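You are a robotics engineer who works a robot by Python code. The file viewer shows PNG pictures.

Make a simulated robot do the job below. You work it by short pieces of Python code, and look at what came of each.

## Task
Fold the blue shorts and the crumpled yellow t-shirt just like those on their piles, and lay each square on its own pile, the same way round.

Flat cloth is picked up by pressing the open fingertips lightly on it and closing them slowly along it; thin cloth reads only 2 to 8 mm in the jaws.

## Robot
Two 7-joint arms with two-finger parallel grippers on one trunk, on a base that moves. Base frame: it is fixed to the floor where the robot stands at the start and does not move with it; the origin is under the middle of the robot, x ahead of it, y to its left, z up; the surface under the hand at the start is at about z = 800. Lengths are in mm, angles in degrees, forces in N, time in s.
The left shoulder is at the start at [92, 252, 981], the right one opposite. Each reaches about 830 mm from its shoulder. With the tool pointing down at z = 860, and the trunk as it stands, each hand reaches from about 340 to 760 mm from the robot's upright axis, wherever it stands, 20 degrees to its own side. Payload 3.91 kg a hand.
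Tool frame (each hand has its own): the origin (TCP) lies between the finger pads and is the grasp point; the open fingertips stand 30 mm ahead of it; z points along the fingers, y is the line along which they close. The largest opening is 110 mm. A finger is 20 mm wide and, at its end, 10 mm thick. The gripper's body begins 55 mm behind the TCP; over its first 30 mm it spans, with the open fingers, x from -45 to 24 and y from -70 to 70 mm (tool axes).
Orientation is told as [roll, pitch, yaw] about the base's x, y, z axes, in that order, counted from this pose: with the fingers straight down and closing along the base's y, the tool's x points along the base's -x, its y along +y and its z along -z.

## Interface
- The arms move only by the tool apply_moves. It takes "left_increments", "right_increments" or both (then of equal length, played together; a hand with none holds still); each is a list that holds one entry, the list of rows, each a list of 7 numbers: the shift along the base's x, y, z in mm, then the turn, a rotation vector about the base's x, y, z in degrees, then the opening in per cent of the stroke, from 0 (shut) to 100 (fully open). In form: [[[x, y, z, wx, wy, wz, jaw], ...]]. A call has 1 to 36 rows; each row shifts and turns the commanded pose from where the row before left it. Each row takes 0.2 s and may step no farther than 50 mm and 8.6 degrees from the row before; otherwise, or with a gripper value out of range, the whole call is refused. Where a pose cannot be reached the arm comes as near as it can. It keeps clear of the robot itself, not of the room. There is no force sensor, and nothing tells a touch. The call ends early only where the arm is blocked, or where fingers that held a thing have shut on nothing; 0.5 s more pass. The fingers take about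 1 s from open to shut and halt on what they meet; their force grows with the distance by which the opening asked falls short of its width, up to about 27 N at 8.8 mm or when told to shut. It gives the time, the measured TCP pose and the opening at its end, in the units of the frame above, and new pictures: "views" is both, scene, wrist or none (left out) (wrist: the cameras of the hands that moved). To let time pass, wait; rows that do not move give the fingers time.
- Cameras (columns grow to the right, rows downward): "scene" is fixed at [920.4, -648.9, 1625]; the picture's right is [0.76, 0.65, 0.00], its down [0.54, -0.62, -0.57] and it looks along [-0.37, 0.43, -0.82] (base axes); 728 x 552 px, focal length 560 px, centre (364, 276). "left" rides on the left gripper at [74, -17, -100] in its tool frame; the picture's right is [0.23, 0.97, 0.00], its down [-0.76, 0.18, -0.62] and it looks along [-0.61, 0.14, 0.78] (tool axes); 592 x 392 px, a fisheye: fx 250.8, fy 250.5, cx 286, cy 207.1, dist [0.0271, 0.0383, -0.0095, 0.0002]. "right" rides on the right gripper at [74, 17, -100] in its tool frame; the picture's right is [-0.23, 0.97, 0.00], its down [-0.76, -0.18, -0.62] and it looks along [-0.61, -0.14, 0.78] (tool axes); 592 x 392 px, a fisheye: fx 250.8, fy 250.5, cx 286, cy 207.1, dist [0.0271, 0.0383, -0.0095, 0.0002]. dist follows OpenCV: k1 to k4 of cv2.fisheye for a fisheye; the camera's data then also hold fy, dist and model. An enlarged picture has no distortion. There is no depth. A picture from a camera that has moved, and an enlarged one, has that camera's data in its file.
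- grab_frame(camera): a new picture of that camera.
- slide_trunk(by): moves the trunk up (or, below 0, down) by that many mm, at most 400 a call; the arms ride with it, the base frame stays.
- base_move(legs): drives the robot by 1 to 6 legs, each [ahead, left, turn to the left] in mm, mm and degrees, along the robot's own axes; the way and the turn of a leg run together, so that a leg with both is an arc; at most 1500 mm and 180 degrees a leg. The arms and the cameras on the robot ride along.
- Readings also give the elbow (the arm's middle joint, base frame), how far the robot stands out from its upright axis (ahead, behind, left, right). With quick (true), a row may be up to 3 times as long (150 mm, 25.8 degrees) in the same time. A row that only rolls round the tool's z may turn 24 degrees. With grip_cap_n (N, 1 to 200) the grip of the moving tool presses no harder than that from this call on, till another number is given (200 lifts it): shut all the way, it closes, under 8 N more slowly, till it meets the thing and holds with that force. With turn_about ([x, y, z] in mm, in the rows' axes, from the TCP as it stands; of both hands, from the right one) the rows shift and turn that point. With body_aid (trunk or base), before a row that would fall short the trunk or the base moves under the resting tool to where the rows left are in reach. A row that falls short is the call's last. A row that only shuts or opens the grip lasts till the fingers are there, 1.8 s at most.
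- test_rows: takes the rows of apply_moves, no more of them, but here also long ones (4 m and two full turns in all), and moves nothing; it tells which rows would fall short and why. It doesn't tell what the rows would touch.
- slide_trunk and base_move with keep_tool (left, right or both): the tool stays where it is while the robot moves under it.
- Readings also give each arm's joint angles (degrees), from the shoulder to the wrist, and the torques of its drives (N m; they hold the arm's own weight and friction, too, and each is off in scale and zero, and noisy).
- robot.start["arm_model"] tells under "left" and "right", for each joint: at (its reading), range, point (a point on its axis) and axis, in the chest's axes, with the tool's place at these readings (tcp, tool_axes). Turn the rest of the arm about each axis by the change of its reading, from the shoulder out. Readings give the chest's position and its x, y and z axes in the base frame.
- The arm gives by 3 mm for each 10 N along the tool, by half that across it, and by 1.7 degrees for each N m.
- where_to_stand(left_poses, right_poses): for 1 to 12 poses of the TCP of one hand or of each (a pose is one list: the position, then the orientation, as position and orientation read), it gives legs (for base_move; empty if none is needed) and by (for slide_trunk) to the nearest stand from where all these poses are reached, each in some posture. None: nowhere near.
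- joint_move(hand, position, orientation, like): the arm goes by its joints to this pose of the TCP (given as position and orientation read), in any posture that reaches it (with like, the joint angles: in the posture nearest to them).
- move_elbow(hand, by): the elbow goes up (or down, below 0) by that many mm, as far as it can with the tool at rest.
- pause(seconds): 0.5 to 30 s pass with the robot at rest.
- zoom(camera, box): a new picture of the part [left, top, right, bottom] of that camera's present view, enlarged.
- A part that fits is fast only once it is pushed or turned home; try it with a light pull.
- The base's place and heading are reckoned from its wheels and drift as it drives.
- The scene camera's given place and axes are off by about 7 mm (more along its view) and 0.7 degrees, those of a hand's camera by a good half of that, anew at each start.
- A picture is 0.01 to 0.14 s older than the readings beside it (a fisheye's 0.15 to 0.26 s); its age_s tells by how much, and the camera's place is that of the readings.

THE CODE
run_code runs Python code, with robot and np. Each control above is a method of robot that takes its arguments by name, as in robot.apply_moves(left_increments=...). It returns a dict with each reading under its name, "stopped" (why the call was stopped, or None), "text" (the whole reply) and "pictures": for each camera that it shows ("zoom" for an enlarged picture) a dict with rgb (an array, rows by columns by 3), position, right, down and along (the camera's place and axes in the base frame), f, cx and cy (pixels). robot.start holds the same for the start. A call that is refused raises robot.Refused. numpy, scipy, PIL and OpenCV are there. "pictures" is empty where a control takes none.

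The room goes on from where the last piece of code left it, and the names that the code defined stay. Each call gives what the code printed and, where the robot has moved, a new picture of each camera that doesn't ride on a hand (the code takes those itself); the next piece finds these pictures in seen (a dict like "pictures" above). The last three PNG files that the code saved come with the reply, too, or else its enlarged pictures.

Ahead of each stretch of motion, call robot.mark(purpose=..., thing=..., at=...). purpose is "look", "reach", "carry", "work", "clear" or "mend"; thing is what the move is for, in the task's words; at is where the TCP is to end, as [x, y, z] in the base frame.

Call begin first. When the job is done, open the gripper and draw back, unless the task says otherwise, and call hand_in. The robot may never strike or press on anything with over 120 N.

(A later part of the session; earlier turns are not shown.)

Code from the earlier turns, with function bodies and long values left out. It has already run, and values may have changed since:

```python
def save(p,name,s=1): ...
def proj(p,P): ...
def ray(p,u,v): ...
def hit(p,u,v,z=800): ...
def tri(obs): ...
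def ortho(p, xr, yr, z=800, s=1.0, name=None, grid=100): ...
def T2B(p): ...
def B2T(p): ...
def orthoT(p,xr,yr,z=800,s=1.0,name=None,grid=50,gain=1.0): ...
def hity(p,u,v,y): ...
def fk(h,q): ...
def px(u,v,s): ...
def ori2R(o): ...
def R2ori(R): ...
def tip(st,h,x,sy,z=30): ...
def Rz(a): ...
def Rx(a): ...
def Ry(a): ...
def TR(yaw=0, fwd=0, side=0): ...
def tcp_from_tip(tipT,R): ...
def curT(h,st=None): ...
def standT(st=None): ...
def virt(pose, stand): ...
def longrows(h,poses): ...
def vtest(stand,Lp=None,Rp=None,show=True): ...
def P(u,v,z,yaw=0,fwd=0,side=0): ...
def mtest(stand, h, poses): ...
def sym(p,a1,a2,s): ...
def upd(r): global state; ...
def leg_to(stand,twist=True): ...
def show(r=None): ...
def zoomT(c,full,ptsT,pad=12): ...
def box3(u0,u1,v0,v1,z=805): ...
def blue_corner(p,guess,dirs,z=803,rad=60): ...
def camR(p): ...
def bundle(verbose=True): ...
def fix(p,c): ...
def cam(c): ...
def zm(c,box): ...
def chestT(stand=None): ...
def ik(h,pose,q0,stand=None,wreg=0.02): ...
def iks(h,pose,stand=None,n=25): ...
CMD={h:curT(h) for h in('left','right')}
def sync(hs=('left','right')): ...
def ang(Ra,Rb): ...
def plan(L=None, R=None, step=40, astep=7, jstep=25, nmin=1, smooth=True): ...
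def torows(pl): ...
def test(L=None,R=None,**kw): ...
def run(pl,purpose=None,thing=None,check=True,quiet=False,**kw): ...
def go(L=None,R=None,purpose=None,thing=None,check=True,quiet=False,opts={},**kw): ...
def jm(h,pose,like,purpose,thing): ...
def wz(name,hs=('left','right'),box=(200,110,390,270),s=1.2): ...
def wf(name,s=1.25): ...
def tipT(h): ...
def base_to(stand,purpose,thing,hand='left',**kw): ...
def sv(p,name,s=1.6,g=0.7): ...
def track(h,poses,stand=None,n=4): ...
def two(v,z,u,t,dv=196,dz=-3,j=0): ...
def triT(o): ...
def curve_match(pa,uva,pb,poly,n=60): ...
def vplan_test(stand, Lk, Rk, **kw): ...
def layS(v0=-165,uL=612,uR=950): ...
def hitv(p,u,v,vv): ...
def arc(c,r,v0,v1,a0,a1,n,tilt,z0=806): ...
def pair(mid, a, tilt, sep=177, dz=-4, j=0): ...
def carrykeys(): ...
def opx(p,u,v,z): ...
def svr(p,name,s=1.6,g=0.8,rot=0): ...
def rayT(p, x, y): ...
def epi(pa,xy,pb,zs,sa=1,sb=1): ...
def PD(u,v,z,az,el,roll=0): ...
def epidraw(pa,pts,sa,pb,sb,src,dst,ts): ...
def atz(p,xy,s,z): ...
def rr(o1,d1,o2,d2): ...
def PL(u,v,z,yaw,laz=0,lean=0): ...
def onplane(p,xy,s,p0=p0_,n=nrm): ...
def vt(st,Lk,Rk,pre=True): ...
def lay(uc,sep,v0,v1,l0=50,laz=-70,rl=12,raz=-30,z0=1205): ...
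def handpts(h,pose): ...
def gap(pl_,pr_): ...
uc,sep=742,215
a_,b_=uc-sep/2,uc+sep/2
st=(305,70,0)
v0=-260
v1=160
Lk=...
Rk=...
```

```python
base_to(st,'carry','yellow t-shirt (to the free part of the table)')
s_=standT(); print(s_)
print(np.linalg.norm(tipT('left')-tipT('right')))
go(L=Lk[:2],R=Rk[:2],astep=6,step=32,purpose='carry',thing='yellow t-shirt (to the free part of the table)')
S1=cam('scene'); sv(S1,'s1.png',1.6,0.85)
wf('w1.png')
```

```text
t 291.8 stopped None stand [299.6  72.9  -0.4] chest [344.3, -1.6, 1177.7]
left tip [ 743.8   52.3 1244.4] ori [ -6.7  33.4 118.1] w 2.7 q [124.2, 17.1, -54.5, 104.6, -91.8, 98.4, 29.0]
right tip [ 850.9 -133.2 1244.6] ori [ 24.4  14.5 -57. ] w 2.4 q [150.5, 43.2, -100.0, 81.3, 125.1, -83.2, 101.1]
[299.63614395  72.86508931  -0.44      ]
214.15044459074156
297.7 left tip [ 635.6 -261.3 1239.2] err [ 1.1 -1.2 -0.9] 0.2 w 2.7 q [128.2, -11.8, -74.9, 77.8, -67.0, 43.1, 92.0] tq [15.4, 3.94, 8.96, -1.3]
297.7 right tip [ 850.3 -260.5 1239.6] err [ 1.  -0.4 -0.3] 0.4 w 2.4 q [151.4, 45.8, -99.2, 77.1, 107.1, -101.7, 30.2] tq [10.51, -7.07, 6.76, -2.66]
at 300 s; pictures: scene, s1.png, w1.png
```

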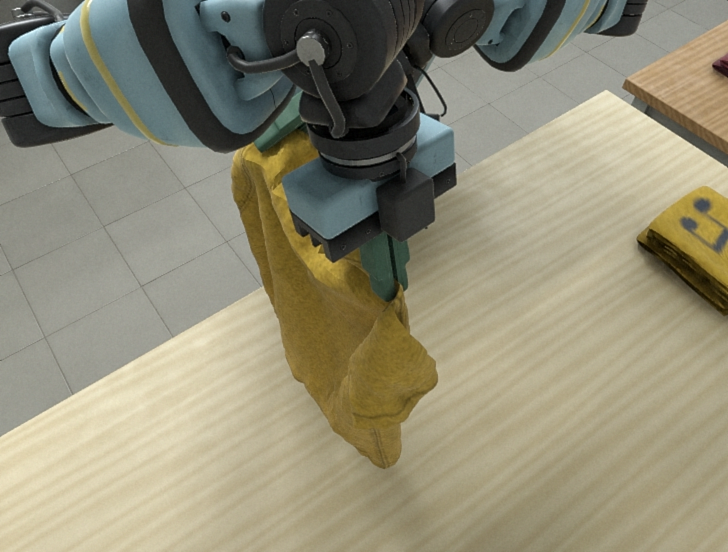

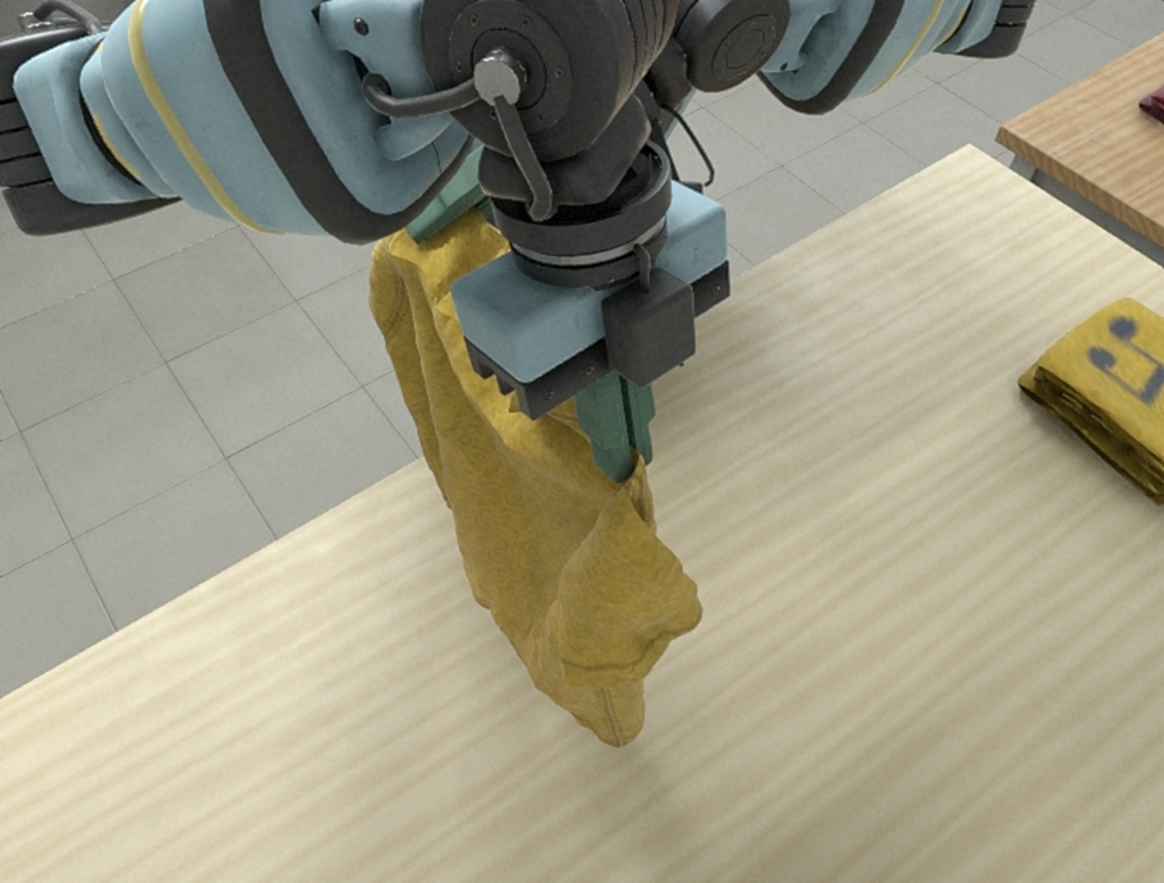

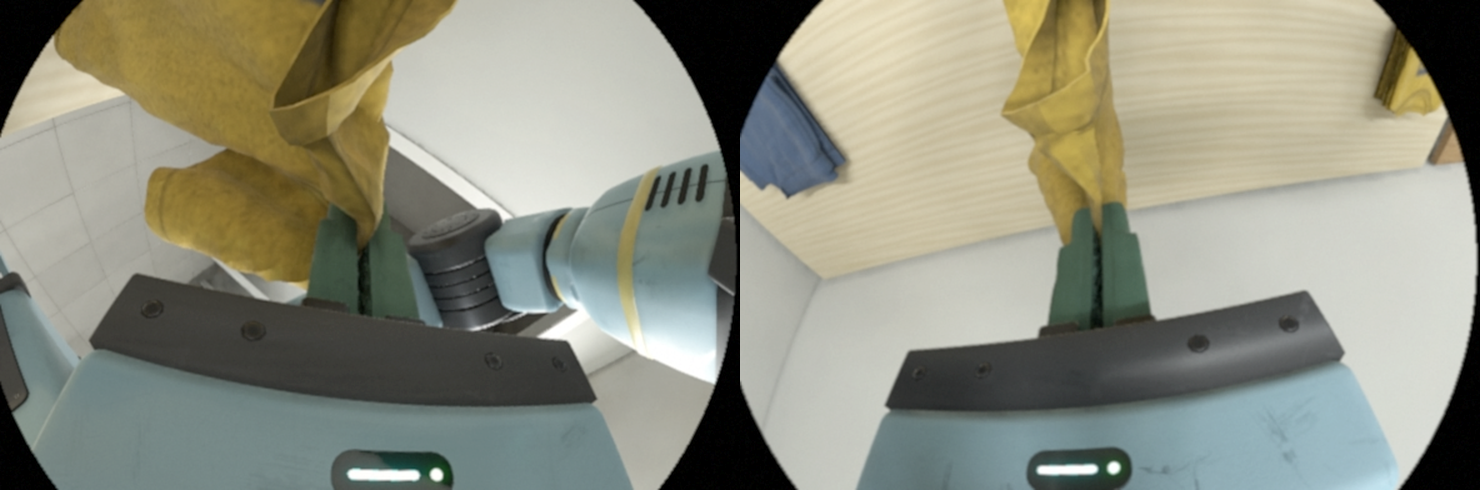

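```python
zl=zm('left',(30,0,290,60)); svr(zl,'zl.png',1.8,0.8)
z1=zm('scene',(220,200,460,480)); sv(z1,'z1.png',1.6,1.0)
fl=cam('left')
def rayF(p,x,y):
    X=hit(p,x,y,800); o=np.array(p['position'],float); d=X-o
    oT=B2T(o); dT=B2T(o+d/np.linalg.norm(d))-oT; return oT,dT
o,d=rayF(fl,44,33); print(o,[(o+d*(z-o[2])/d[2]).round(0).tolist() for z in (880,860,840,820)])
for xy in [(622,745),(480,600),(540,690)]:
    o,d=rayT(S1,*px(*xy,1.6)); print([(o+d*(z-o[2])/d[2]).round(0).tolist() for z in (880,860,840,820)])
```

```text
[ 724.98852562 -148.55161937 1268.5802229 ] [[616.0, -238.0, 880.0], [611.0, -243.0, 860.0], [605.0, -247.0, 840.0], [599.0, -252.0, 820.0]]
[[887.0, -271.0, 880.0], [883.0, -267.0, 860.0], [879.0, -262.0, 840.0], [875.0, -258.0, 820.0]]
[[711.0, -295.0, 880.0], [702.0, -291.0, 860.0], [693.0, -288.0, 840.0], [685.0, -284.0, 820.0]]
[[810.0, -299.0, 880.0], [804.0, -295.0, 860.0], [798.0, -292.0, 840.0], [792.0, -288.0, 820.0]]
at 300 s; pictures: zl.png, z1.png
```

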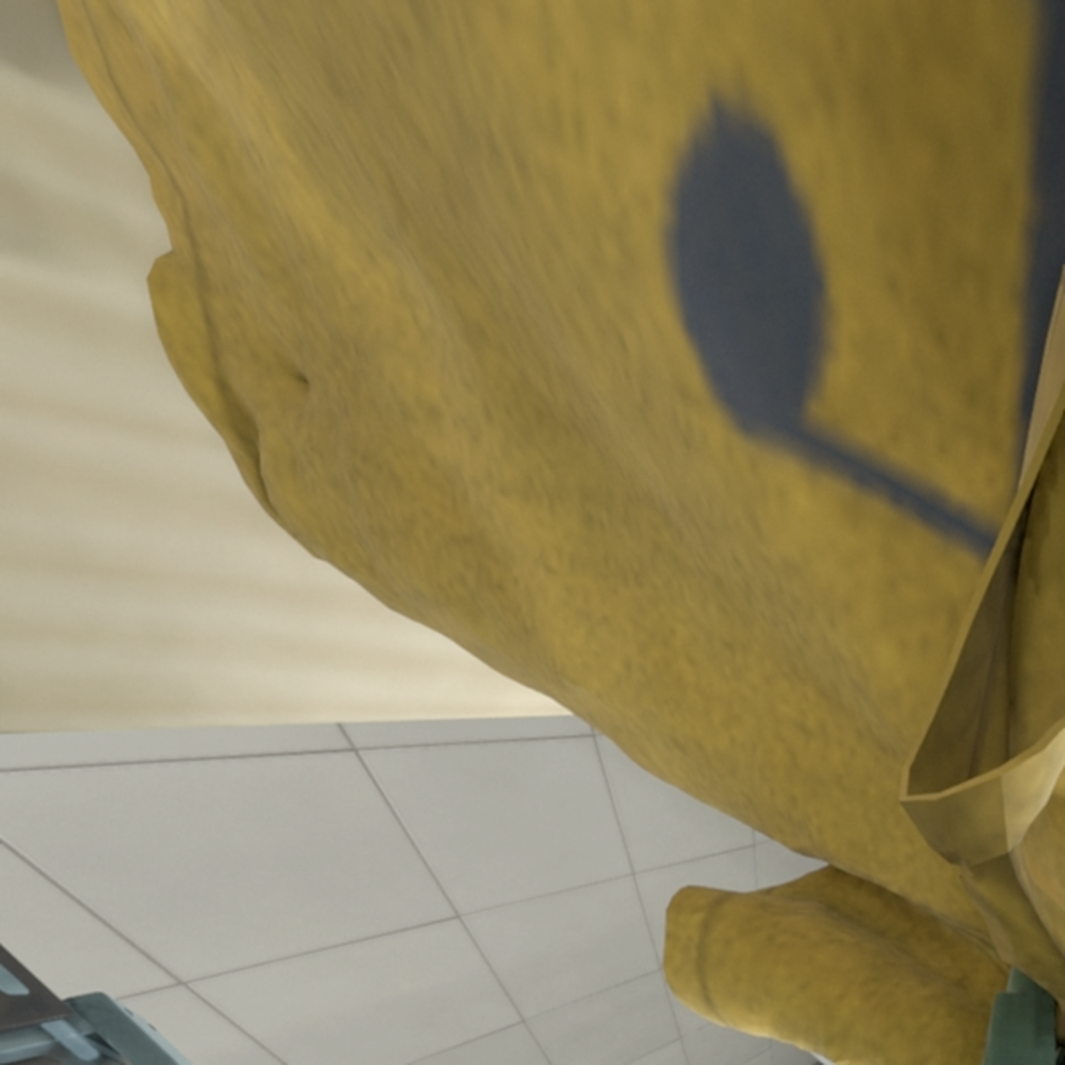

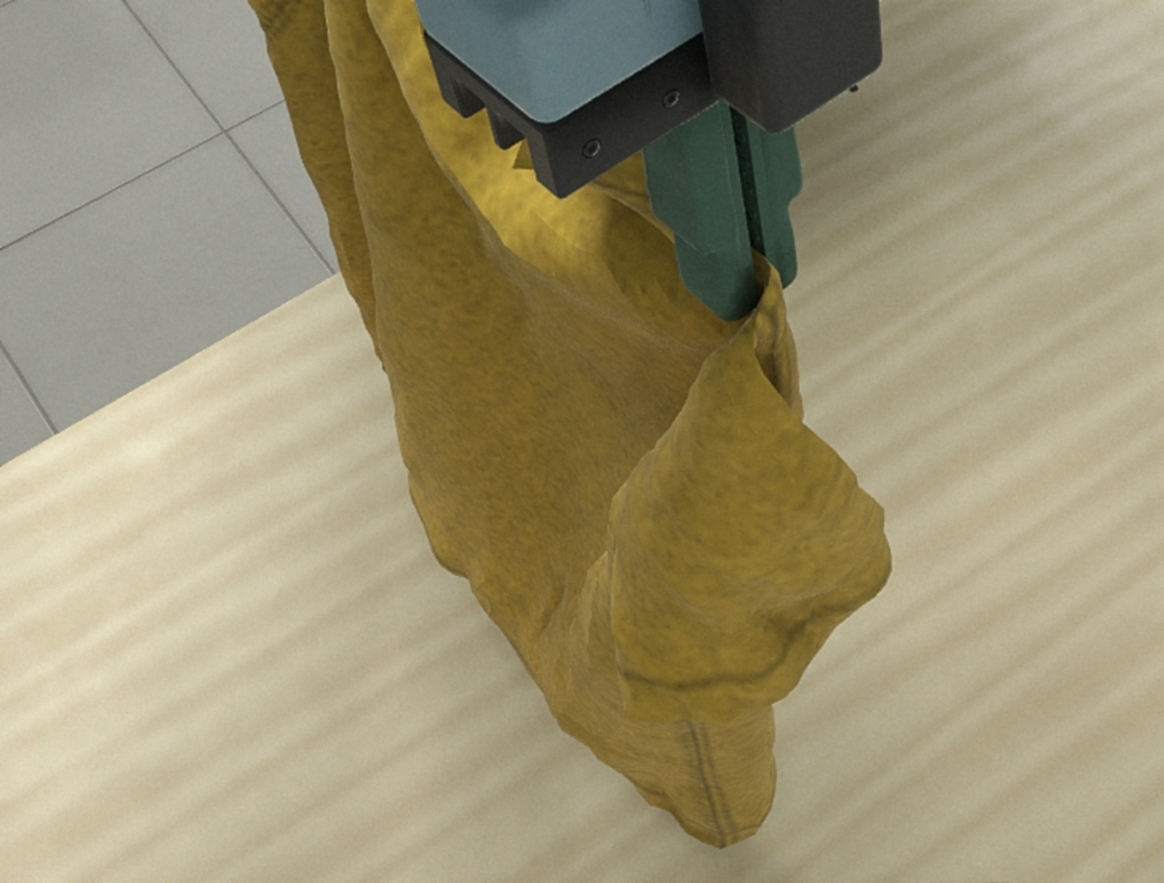

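```python
go(L=Lk[2:5],R=Rk[2:5],step=26,purpose='work',thing='yellow t-shirt (lay it flat, face down)')
S1=cam('scene'); sv(S1,'s1.png',1.6,0.85)
wf('w1.png')
```

```text
303.9 left tip [634.9  34.5 937.6] err [ 0.4 -0.4 -0.5] 0.2 w 2.7 q [117.7, 32.9, -108.0, 128.4, -97.2, 33.2, 102.2] tq [14.48, -0.21, 8.52, 0.46]
303.9 right tip [850.6  34.9 937.5] err [ 1.1 -0.3 -0.5] 0.4 w 2.4 q [124.8, 11.5, -108.7, 80.8, 99.0, -75.4, 60.8] tq [13.37, 1.9, 7.67, -2.01]
at 305 s; pictures: scene, s1.png, w1.png
```

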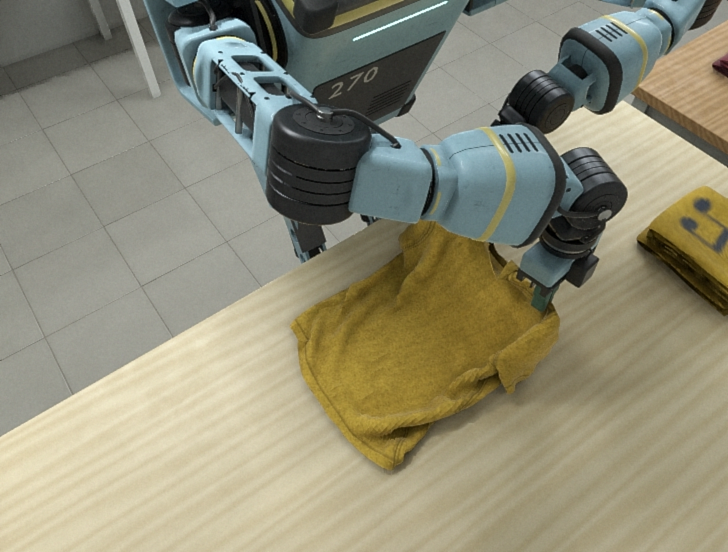

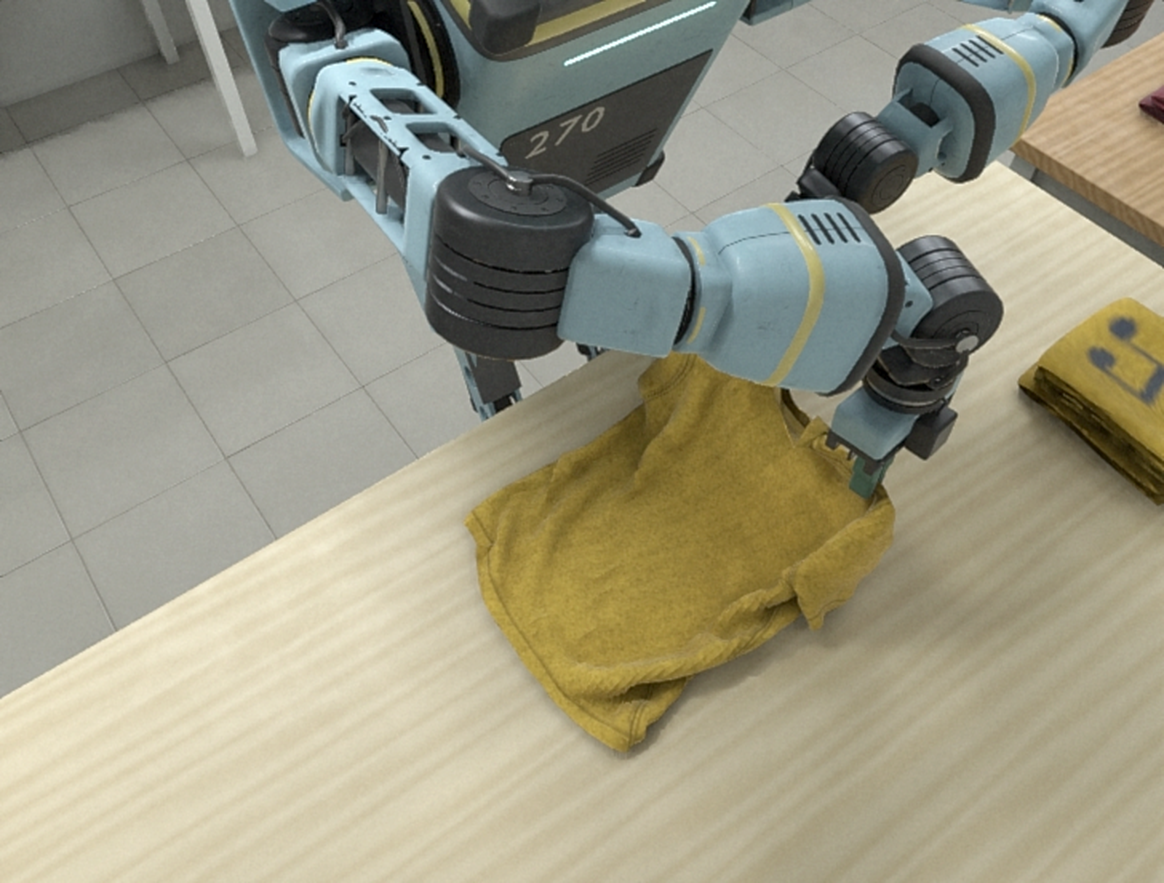

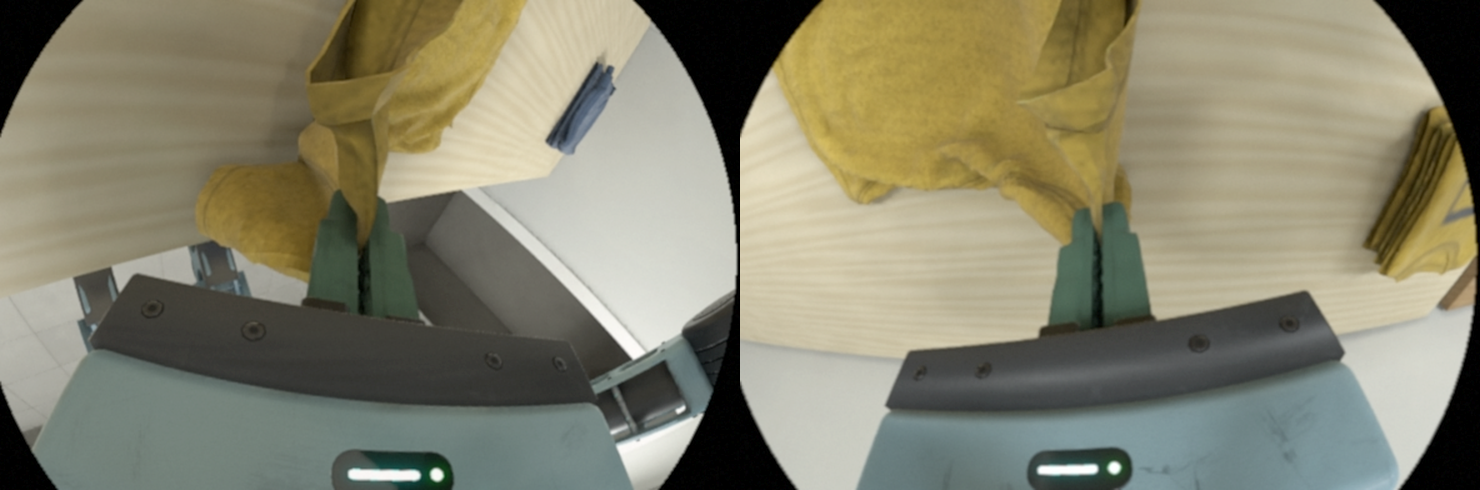

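```python
z1=zm('scene',(280,200,580,480)); sv(z1,'z1.png',1.8,1.0)
orthoT(z1,(540,960),(-320,120),z=808,s=2.4,name='o1.png',grid=50)
zl=zm('left',(140,60,330,250)); sv(zl,'zl.png',1.5,0.9)
```

```text
at 305 s; pictures: z1.png, o1.png, zl.png
```

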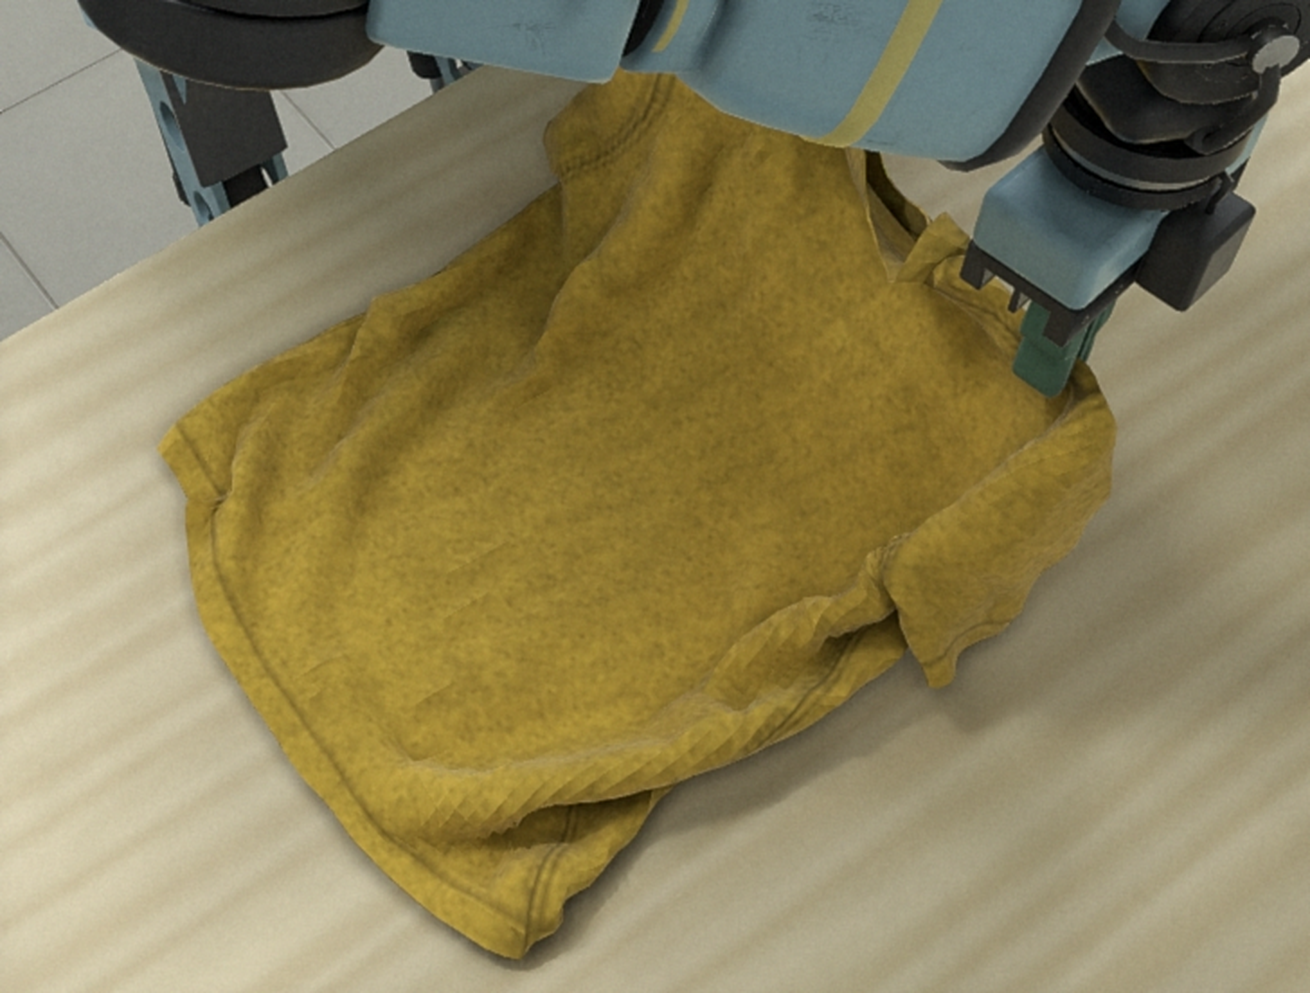

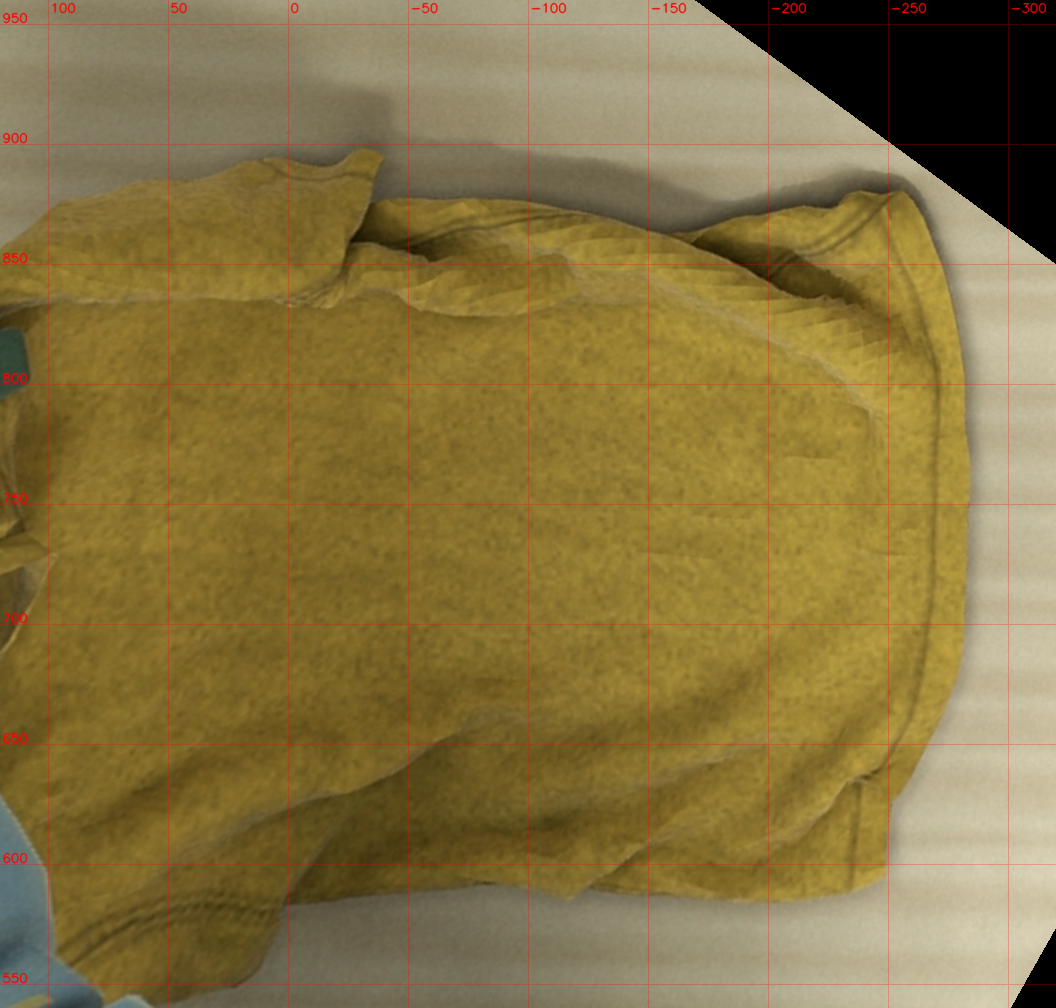

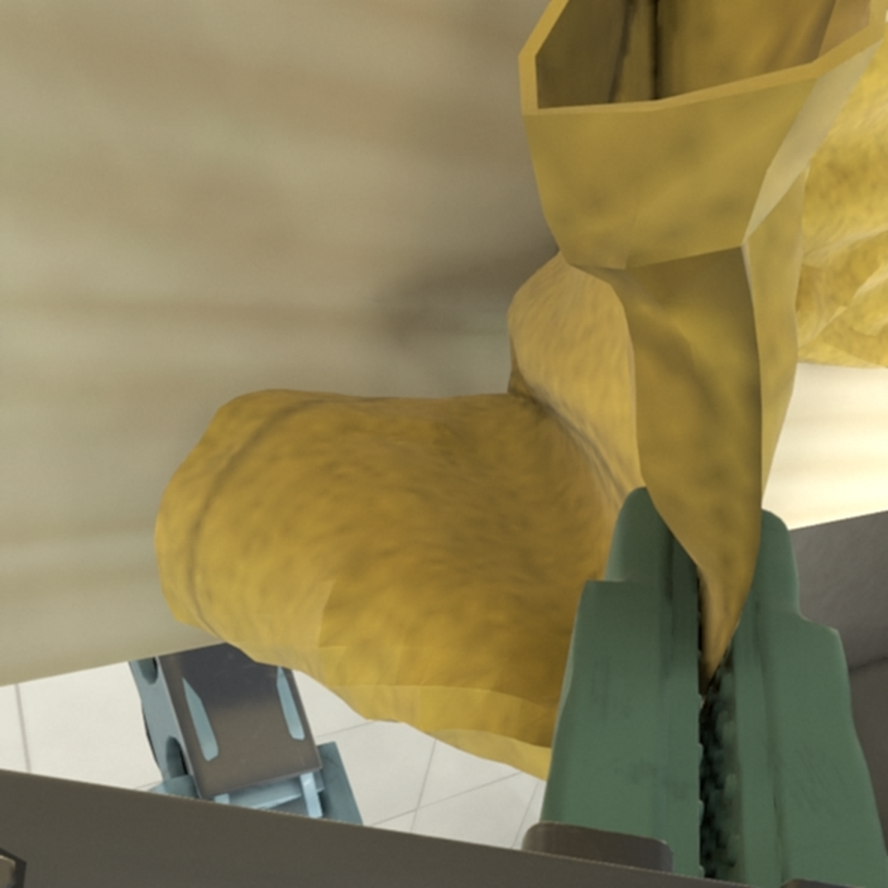

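```python
Lk2=[(PL(a_,112,868,186,-92,40),0),(PL(a_,148,832,186,-89,38),0),(PL(a_,158,819,186,-88,38),0)]
Rk2=[(PL(b_,112,866,6,-25,7),0),(PL(b_,148,826,6,-30,8),0),(PL(b_,158,810,6,-30,9),0)]
go(L=Lk2,R=Rk2,step=22,purpose='work',thing='yellow t-shirt (lay it flat, face down)')
S1=cam('scene'); z1=zm('scene',(290,170,620,480)); sv(z1,'z1.png',1.7,1.0)
wf('w1.png')
```

```text
307.1 left tip [634.9 157.6 819. ] err [ 0.4 -0.5  0.1] 0.2 w 2.7 q [107.4, 50.8, -121.3, 129.6, -115.4, 28.0, 90.7] tq [11.93, 0.48, 7.31, 3.05]
307.1 right tip [850.5 157.5 809.5] err [ 1.1 -0.4 -0.5] 0.3 w 2.4 q [108.2, -14.6, -114.1, 50.5, 91.6, -70.5, 61.3] tq [13.08, -0.46, 5.46, -1.74]
at 307 s; pictures: scene, z1.png, w1.png
```

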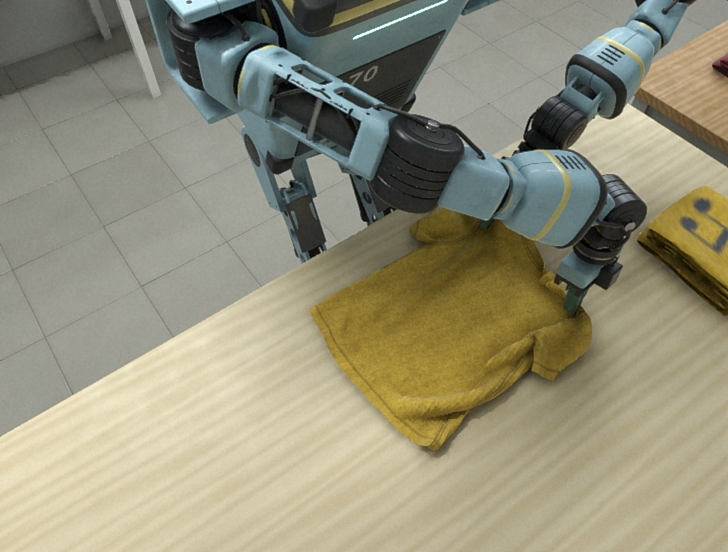

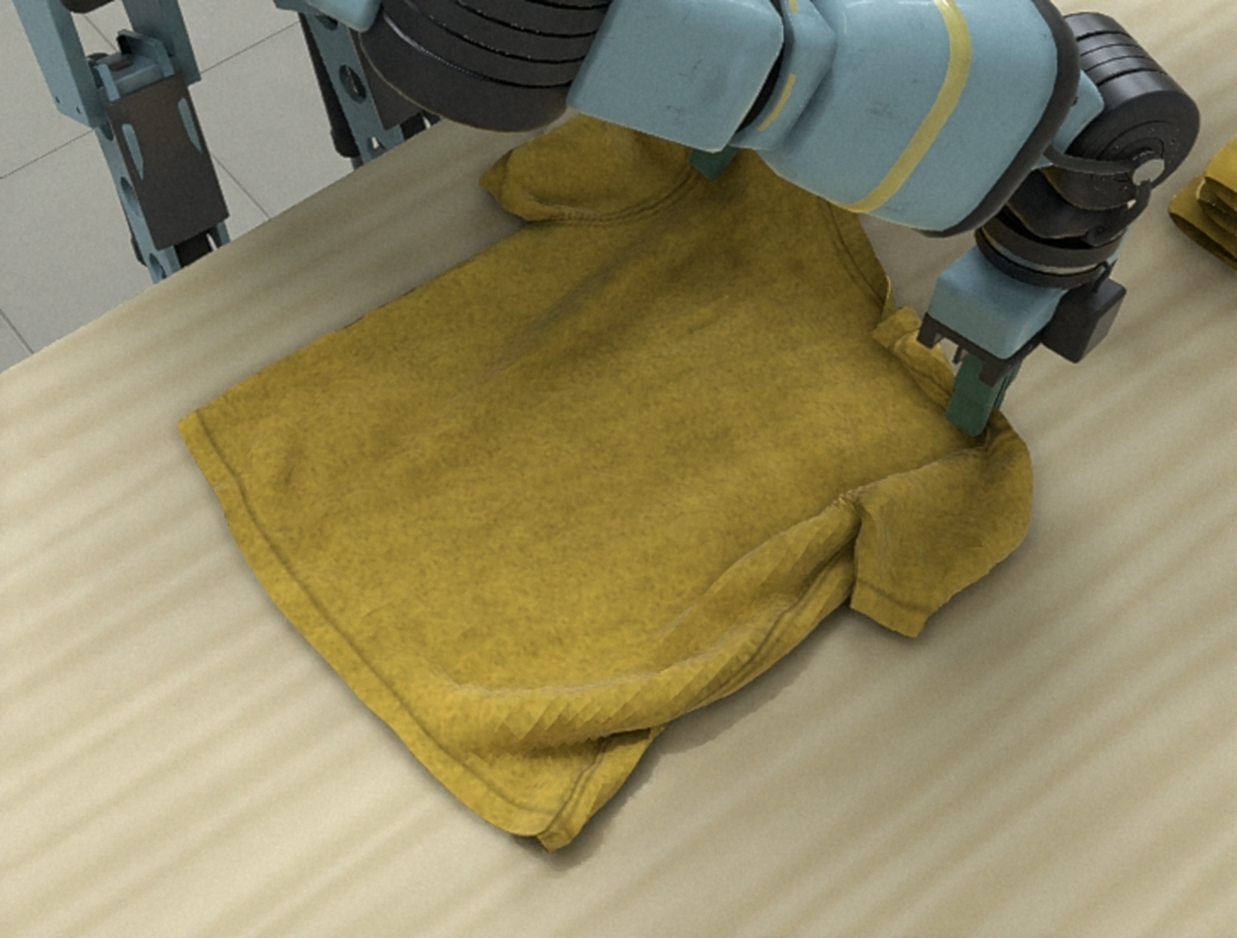

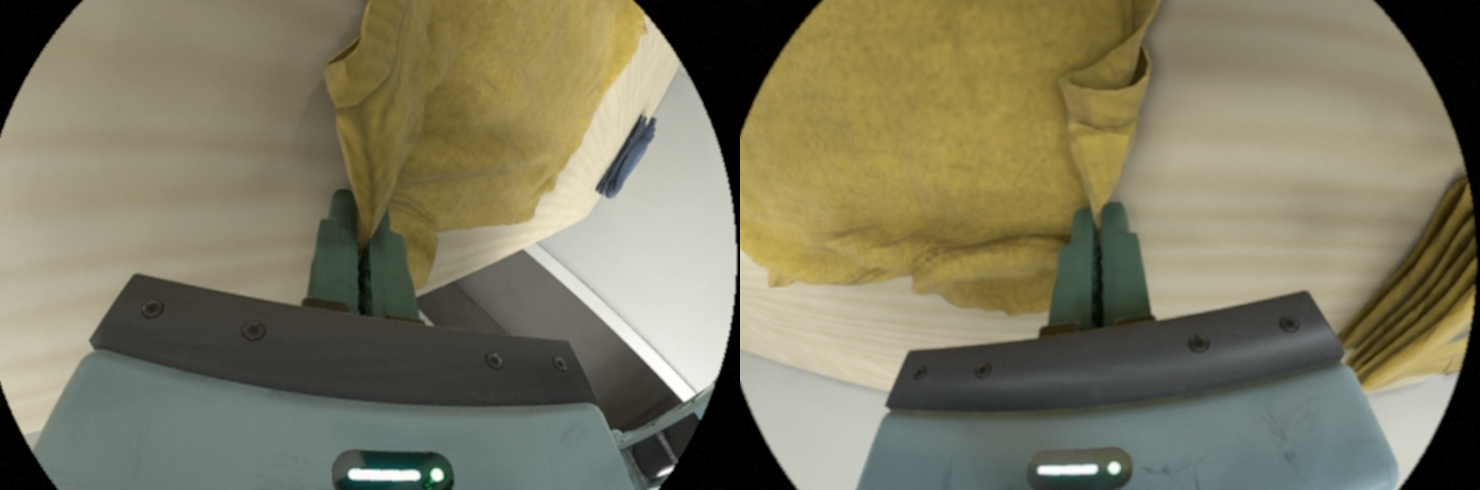

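```python
Lk=[(PL(a_,163,820,186,-88,38),18),(PL(a_,185,820,186,-88,38),20),(PL(a_,205,826,186,-88,38),20)]
Rk=[(PL(b_,166,809,6,-30,10),20),(PL(b_,182,809,6,-25,12),22),(PL(b_,198,814,6,-20,14),22)]
print([gap(l[0],r_[0]) for l,r_ in zip(Lk,Rk)])
Lk3=[(PL(a_,225,880,180,-85,34),25),(PL(690,240,960,145,-70,24),35),(PL(770,200,1010,100,-40,14),45)]
Rk3=[(PL(b_,170,880,10,-10,12),25),(PL(b_-10,-40,970,45,20,8),35),(PL(815,-270,1000,88,0,0),45)]
print([gap(l[0],r_[0]) for l,r_ in zip(Lk3,Rk3)])
if test(L=Lk+Lk3,R=Rk+Rk3,step=45,astep=8):
    go(L=Lk,R=Rk,step=12,jstep=10,purpose='clear',thing='yellow t-shirt (let the shoulders go)')
    go(L=Lk3,R=Rk3,step=42,astep=7.5,purpose='reach',thing='yellow t-shirt (far side)')
    S1=cam('scene'); z1=zm('scene',(290,170,620,480)); sv(z1,'z1.png',1.7,1.0)
    wf('w1.png')
```

```text
[46, 51, 56]
[76, 212, 330]
16 rows: every row is in reach
Traceback (most recent call last):
  File "code137", line 8, in <module>
    go(L=Lk,R=Rk,step=12,jstep=10,purpose='clear',thing='yellow t-shirt (let the shoulders go)')
    ~~^^^^^^^^^^^^^^^^^^^^^^^^^^^^^^^^^^^^^^^^^^^^^^^^^^^^^^^^^^^^^^^^^^^^^^^^^^^^^^^^^^^^^^^^^^
  File "code16", line 47, in go
    return run(plan(L,R,**kw),purpose,thing,check,quiet,**opts)
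  File "code16", line 38, in run
    if 'every row is in reach' not in t: raise RuntimeError('NOT MOVED: '+t)
                                         ^^^^^^^^^^^^^^^^^^^^^^^^^^^^^^^^^^^
RuntimeError: NOT MOVED: right hand would fall short: row 7 (row 7: the arm would meet the robot's body; short by 4.0 mm and 1.0 degrees; the last pose is in reach with the trunk moved by -50.0 mm; with body_aid the robot looks for a place from which the rows are in reach)
at 307 s; pictures: scene
```

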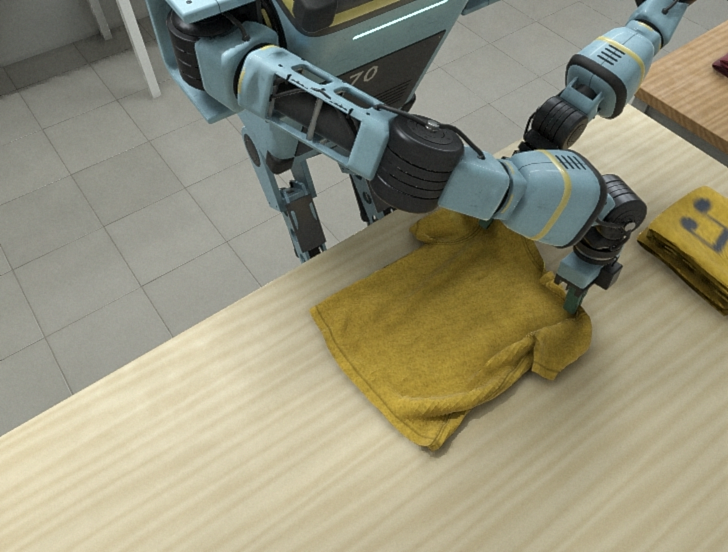

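```python
Rk=[(PL(b_,166,809,6,-25,10),20),(PL(b_,182,809,6,-8,11),22),(PL(b_,196,813,6,5,13),22)]
Rk3=[(PL(b_,170,880,10,0,11),25),(PL(b_-10,-40,970,45,20,8),35),(PL(815,-270,1000,88,0,0),45)]
print([gap(l[0],r_[0]) for l,r_ in zip(Lk+Lk3,Rk+Rk3)])
go(L=Lk,R=Rk,step=12,jstep=10,purpose='clear',thing='yellow t-shirt (let the shoulders go)')
go(L=Lk3,R=Rk3,step=42,astep=7.5,purpose='reach',thing='yellow t-shirt (far side)')
S1=cam('scene'); z1=zm('scene',(290,170,620,480)); sv(z1,'z1.png',1.7,1.0)
wf('w1.png')
```

```text
[47, 57, 61, 80, 212, 330]
309.0 left tip [635.4 204.5 826. ] err [ 0.9 -0.6  0.1] 0.1 w 19.7 q [110.7, 60.0, -123.6, 130.7, -102.5, 27.8, 73.3] tq [10.39, 0.63, 7.18, 2.56]
309.0 right tip [850.1 195.5 812.3] err [ 0.7 -0.4 -0.6] 0.3 w 20.7 q [108.5, -15.6, -113.5, 53.5, 87.0, -64.3, 67.0] tq [12.92, -0.43, 5.98, -1.63]
312.7 left tip [ 770.8  199.7 1010. ] err [ 0.9 -0.3 -0. ] 0.4 w 45.6 q [139.1, 39.4, -110.9, 116.5, -81.7, 66.5, -5.3] tq [14.63, -1.46, 8.54, -1.92]
312.7 right tip [ 816.  -270.9  999.4] err [ 1.  -0.9 -0.6] 0.1 w 45.6 q [132.9, 55.3, -108.4, 96.1, 100.6, -86.7, -49.7] tq [10.92, -4.65, 7.96, -1.88]
at 313 s; pictures: scene, z1.png, w1.png
```

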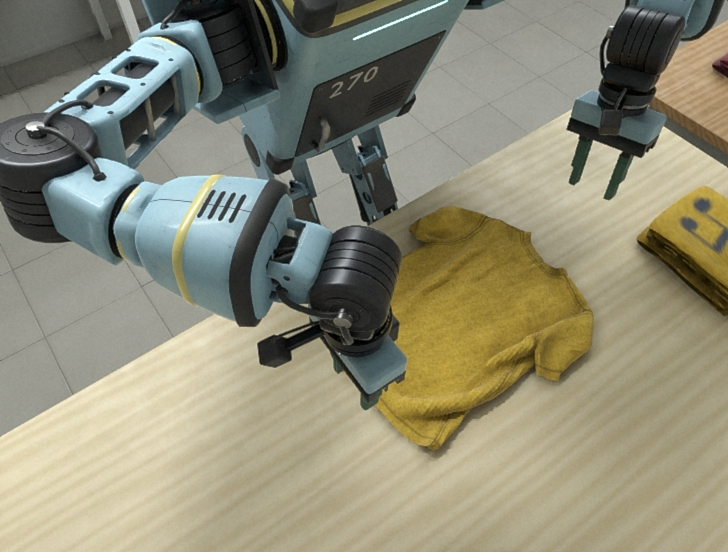

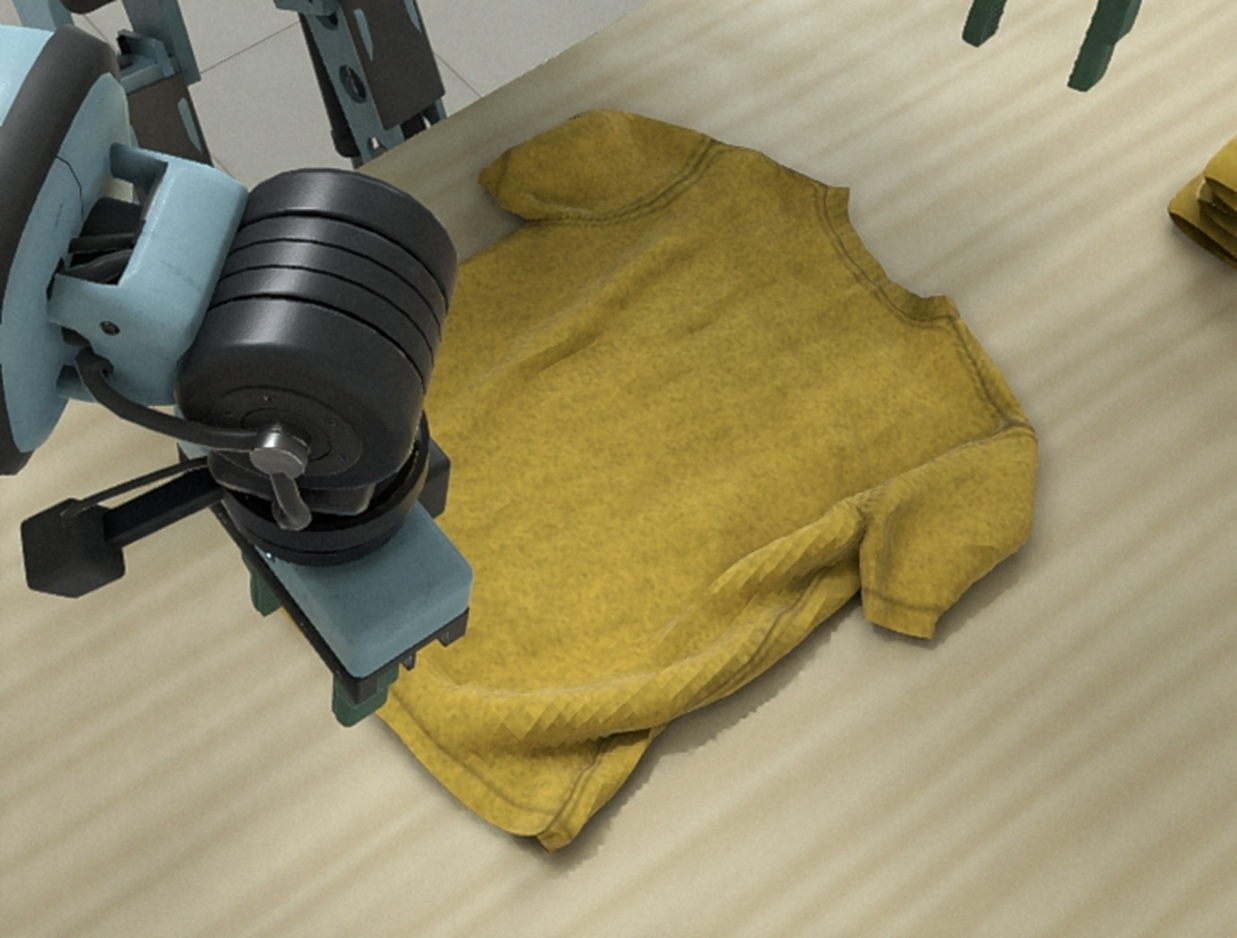

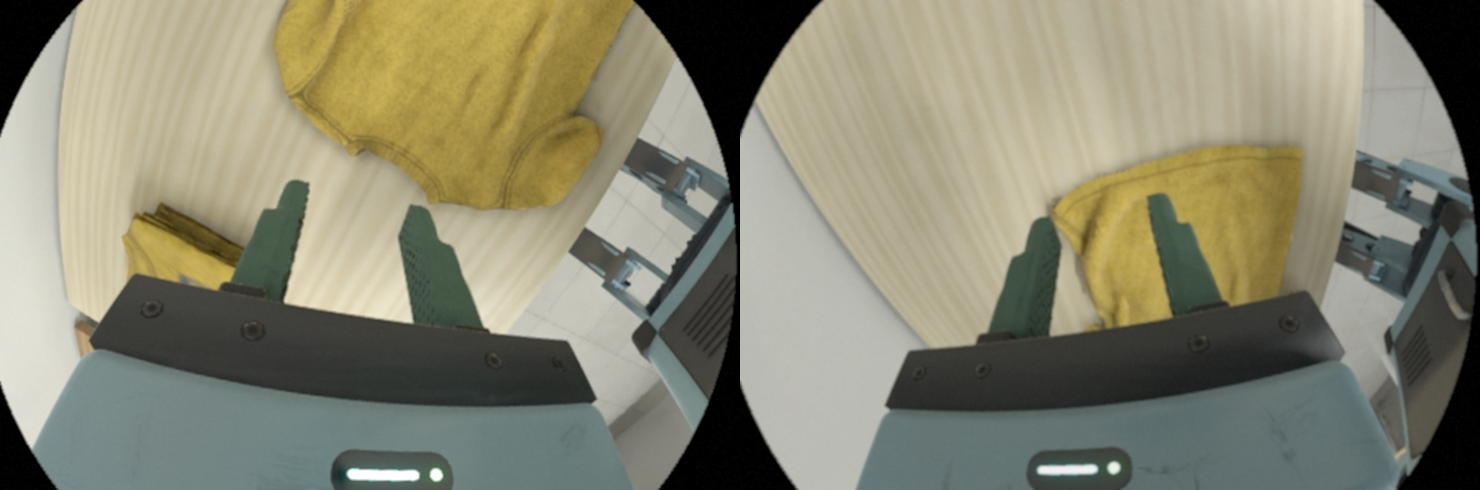

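```python
zl=zm('left',(200,0,510,180)); zr=zm('right',(230,90,470,290))
orthoT(z1,(490,970),(-260,240),z=808,s=2.4,name='o1.png',grid=50)
orthoT(zl,(490,970),(-260,240),z=808,s=2.4,name='o2.png',grid=50)
orthoT(zr,(490,970),(-260,240),z=808,s=2.4,name='o3.png',grid=50)
```

```text
at 313 s; pictures: o1.png, o2.png, o3.png
```

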